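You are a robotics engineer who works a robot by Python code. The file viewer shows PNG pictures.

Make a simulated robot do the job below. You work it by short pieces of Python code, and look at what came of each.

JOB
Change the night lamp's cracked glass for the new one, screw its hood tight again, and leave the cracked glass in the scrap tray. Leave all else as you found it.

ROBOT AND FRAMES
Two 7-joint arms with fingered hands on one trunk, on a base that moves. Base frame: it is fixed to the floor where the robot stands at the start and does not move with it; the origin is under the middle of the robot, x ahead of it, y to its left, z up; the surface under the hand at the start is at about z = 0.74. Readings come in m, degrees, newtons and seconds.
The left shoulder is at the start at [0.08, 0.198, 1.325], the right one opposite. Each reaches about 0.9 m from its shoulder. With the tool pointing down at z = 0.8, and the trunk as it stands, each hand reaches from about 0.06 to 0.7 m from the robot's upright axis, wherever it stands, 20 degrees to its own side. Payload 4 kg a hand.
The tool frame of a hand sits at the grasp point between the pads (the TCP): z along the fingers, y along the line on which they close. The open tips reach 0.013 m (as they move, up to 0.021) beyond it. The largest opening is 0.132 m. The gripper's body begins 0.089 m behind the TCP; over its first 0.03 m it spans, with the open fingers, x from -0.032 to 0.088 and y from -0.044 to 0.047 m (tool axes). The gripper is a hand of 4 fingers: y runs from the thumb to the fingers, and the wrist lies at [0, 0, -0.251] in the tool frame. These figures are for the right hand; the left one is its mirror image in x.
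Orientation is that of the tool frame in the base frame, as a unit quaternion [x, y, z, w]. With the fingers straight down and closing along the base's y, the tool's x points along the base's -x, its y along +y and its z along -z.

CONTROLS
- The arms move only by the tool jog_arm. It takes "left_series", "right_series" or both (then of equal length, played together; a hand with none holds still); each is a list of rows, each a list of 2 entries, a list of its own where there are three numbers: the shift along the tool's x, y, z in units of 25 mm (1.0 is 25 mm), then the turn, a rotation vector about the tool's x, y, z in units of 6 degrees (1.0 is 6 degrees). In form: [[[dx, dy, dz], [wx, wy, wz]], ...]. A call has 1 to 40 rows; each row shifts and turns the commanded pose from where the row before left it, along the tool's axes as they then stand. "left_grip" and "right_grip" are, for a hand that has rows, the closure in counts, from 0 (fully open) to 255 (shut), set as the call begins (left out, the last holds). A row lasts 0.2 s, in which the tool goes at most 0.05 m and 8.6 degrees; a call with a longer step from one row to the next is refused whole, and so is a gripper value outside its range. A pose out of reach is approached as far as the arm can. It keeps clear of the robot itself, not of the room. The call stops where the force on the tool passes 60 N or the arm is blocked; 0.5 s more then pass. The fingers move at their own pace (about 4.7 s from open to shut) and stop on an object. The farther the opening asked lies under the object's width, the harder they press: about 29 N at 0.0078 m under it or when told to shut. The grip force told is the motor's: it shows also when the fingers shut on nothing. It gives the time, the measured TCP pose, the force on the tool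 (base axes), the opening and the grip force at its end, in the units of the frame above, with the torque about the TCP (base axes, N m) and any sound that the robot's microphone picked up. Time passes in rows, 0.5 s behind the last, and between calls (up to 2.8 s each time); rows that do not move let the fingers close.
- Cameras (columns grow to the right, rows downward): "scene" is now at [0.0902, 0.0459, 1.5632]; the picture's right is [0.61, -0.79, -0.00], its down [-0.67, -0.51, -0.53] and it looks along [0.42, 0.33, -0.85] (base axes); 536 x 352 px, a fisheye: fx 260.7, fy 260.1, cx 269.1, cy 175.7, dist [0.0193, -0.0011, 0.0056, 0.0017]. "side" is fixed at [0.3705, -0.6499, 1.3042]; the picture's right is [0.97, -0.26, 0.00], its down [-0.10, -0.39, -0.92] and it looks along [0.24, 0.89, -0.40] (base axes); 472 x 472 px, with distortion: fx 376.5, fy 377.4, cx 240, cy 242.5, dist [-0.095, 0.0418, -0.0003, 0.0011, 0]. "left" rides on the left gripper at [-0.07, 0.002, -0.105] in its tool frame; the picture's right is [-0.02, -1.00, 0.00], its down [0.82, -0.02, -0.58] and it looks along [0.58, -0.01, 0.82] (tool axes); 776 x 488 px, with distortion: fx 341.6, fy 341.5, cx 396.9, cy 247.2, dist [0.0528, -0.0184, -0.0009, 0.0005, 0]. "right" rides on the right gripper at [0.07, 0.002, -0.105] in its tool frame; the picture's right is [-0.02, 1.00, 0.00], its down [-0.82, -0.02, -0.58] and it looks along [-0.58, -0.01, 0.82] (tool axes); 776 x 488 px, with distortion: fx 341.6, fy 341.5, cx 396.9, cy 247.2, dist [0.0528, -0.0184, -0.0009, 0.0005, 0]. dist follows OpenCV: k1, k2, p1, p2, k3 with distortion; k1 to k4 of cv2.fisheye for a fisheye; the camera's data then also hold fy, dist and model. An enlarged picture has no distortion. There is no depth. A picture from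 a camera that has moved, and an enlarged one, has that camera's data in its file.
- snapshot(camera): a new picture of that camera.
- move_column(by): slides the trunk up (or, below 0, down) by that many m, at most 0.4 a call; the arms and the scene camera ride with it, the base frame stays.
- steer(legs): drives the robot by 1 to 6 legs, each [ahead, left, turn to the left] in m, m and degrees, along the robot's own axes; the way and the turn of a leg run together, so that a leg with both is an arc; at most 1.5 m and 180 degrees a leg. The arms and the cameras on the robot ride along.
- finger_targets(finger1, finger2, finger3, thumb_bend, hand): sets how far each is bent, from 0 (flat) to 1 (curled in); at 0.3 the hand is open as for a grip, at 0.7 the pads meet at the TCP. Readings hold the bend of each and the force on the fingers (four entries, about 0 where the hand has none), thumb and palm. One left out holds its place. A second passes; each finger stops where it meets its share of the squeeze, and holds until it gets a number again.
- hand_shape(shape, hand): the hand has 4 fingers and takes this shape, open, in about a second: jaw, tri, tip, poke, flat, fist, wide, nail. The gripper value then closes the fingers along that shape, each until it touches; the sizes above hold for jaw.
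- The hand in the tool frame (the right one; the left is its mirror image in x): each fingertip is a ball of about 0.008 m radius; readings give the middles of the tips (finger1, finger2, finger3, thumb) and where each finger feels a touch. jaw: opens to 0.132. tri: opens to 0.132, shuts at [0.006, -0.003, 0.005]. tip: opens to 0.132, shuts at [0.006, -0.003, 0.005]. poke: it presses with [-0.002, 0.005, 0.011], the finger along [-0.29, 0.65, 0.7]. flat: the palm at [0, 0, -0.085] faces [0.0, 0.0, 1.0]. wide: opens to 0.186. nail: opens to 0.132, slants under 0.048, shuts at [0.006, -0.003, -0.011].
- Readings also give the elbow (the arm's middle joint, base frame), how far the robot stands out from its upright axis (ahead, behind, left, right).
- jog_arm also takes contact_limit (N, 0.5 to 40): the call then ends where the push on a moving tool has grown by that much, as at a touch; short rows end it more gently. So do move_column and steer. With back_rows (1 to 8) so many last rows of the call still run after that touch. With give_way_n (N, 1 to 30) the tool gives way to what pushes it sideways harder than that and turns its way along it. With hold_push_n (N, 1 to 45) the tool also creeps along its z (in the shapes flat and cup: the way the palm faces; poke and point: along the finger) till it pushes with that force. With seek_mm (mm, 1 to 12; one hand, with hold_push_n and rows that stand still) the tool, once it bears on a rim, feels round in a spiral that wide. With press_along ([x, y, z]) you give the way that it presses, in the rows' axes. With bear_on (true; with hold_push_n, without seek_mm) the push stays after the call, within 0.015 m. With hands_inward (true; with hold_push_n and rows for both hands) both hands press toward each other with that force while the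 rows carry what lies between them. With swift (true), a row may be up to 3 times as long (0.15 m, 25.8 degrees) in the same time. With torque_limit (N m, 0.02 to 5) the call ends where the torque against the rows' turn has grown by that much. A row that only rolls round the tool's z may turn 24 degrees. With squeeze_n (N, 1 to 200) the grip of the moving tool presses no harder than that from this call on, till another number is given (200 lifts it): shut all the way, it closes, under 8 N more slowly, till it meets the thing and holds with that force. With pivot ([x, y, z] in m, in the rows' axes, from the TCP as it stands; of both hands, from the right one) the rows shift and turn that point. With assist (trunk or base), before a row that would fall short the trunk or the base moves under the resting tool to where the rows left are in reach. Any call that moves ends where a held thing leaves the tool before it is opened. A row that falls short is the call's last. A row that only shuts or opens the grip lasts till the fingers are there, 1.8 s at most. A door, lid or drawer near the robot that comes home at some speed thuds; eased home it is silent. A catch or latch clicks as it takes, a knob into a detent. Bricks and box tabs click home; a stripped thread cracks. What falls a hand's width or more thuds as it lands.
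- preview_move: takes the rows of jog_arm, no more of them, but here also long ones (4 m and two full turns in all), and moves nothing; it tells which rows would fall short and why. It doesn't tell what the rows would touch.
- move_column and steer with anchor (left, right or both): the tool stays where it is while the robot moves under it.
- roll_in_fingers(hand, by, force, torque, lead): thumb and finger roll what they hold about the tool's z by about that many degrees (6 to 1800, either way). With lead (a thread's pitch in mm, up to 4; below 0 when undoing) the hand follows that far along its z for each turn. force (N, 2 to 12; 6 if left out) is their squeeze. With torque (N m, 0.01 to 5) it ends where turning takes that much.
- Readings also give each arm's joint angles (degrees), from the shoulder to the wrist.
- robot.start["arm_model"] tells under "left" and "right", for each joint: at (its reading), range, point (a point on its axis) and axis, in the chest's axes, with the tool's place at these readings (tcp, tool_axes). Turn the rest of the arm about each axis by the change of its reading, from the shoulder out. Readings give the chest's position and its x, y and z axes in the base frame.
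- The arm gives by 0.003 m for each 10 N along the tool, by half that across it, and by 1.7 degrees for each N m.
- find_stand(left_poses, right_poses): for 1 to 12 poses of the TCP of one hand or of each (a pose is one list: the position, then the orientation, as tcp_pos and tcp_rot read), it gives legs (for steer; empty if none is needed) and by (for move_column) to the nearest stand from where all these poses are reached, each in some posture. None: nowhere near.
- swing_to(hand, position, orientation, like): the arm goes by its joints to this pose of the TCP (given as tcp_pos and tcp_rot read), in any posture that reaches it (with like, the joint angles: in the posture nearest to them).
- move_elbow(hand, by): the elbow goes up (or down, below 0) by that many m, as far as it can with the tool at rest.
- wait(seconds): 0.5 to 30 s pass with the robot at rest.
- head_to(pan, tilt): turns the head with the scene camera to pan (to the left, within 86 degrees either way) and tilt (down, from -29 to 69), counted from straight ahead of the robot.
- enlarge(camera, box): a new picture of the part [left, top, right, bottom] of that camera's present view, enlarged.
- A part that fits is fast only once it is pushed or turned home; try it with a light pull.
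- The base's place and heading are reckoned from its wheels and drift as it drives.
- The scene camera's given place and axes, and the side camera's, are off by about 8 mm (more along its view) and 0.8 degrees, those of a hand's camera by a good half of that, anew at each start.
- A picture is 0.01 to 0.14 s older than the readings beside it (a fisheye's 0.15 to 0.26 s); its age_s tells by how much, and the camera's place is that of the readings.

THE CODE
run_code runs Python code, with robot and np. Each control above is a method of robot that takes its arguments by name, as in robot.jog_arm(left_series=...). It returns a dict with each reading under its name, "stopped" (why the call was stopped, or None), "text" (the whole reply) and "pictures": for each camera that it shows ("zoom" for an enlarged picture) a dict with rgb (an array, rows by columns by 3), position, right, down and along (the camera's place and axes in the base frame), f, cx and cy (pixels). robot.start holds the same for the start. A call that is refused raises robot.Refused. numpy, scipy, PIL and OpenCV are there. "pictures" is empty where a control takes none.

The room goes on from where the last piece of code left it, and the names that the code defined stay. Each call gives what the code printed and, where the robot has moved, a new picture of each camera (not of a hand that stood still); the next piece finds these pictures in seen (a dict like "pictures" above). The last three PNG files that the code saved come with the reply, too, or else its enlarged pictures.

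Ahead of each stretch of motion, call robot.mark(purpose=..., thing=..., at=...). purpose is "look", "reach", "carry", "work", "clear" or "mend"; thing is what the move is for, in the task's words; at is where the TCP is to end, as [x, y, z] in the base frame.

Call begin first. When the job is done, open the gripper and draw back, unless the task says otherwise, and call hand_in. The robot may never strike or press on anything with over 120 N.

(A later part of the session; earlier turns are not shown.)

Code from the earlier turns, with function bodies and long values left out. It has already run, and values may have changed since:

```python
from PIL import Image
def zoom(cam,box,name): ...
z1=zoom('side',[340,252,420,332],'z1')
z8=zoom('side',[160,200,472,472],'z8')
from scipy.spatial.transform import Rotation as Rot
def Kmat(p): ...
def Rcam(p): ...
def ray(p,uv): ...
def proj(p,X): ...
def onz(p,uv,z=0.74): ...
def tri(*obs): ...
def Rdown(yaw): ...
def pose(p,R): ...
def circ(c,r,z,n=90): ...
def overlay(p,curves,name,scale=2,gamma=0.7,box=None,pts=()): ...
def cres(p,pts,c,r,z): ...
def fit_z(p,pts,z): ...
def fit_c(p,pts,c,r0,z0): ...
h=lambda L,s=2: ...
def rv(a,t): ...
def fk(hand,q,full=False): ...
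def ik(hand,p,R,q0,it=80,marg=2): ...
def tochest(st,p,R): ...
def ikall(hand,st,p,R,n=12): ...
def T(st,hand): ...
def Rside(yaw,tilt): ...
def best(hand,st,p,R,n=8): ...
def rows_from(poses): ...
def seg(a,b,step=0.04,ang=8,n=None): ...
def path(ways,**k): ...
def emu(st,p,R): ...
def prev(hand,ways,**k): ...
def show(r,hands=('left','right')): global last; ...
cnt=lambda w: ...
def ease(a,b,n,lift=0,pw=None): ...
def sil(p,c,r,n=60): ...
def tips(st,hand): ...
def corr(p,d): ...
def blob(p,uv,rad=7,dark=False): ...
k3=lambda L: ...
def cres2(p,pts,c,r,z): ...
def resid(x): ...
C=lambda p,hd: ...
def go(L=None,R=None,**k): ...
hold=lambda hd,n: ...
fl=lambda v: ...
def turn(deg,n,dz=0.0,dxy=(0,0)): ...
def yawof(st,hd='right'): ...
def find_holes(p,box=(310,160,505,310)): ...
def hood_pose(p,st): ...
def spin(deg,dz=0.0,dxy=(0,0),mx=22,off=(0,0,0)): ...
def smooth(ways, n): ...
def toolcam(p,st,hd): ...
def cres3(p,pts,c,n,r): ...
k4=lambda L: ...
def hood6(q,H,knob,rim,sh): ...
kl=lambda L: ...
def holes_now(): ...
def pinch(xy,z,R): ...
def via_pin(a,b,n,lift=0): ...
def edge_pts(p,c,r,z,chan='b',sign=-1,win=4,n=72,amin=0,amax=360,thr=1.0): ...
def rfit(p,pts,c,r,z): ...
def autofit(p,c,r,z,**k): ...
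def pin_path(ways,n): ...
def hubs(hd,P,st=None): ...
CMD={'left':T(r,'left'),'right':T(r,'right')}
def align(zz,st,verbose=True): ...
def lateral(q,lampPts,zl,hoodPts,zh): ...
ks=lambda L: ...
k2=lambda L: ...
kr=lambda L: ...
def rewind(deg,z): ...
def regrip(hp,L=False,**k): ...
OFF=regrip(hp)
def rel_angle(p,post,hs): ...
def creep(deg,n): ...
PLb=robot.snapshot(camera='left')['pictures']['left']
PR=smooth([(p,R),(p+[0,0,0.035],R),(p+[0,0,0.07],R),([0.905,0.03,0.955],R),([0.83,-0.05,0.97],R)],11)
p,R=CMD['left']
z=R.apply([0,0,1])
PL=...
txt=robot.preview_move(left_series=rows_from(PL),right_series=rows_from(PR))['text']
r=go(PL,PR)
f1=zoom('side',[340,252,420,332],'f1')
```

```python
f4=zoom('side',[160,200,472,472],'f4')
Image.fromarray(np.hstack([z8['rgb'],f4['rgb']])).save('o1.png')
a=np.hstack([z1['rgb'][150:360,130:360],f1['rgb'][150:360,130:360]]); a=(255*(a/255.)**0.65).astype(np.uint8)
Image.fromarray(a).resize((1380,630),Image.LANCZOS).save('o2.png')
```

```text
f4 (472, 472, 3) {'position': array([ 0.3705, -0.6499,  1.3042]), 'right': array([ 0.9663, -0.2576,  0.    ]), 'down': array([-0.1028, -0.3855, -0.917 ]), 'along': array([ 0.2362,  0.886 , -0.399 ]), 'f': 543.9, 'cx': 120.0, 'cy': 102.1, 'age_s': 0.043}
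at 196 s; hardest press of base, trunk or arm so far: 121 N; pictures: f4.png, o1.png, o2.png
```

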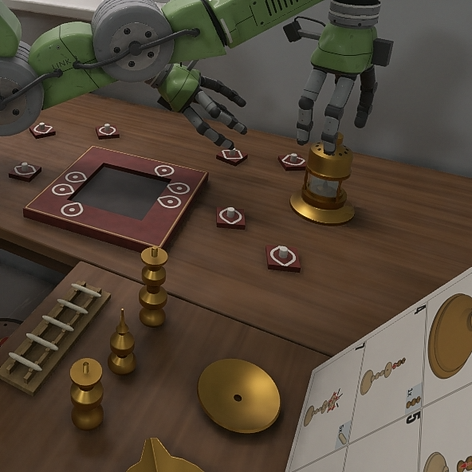

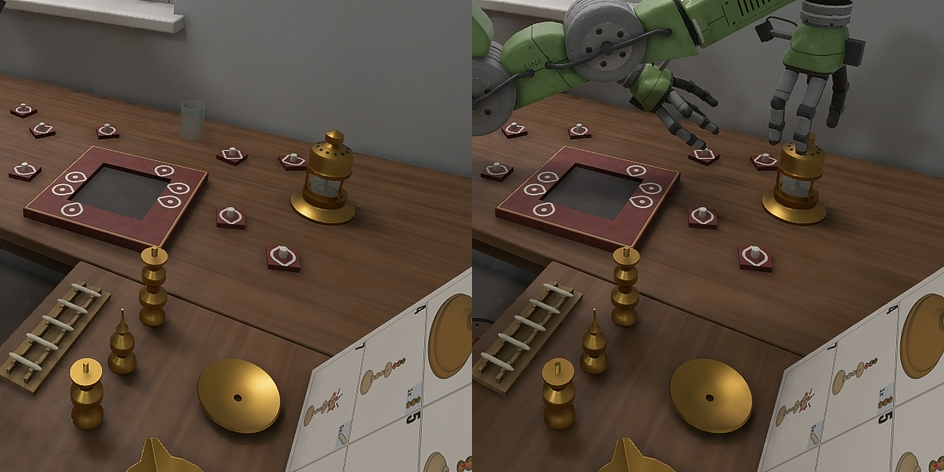

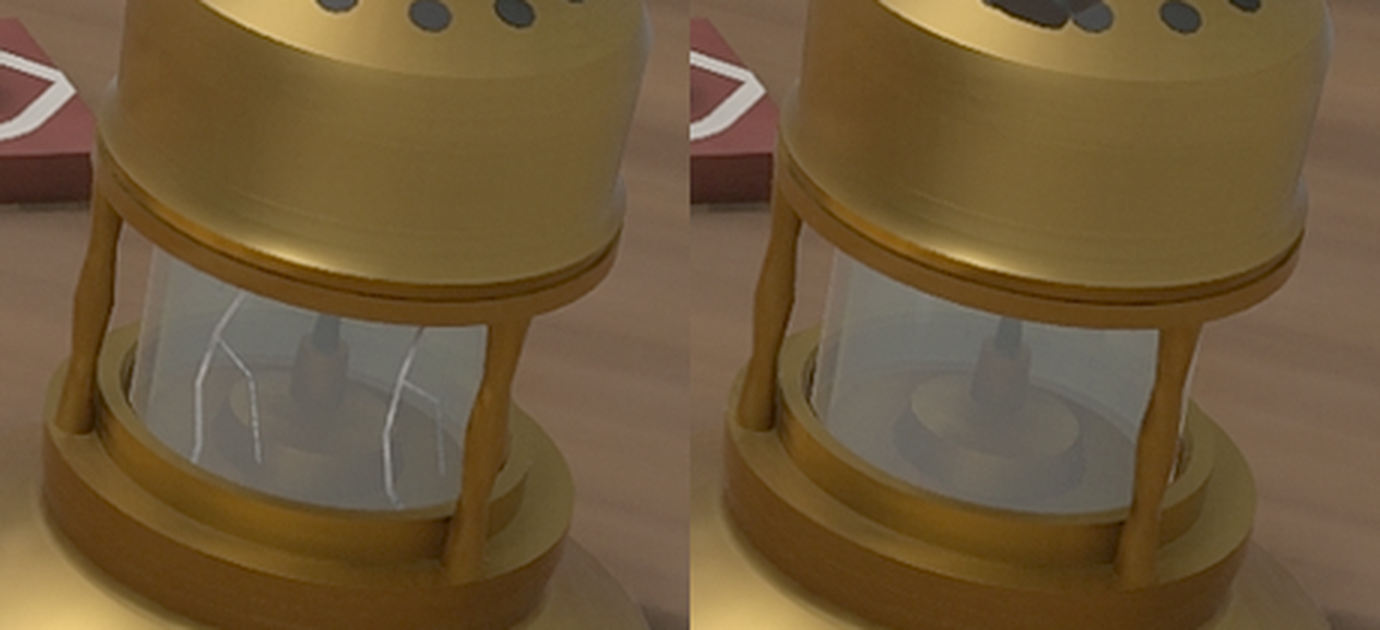

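Request:
hand_in()

```text
Handed in.
```

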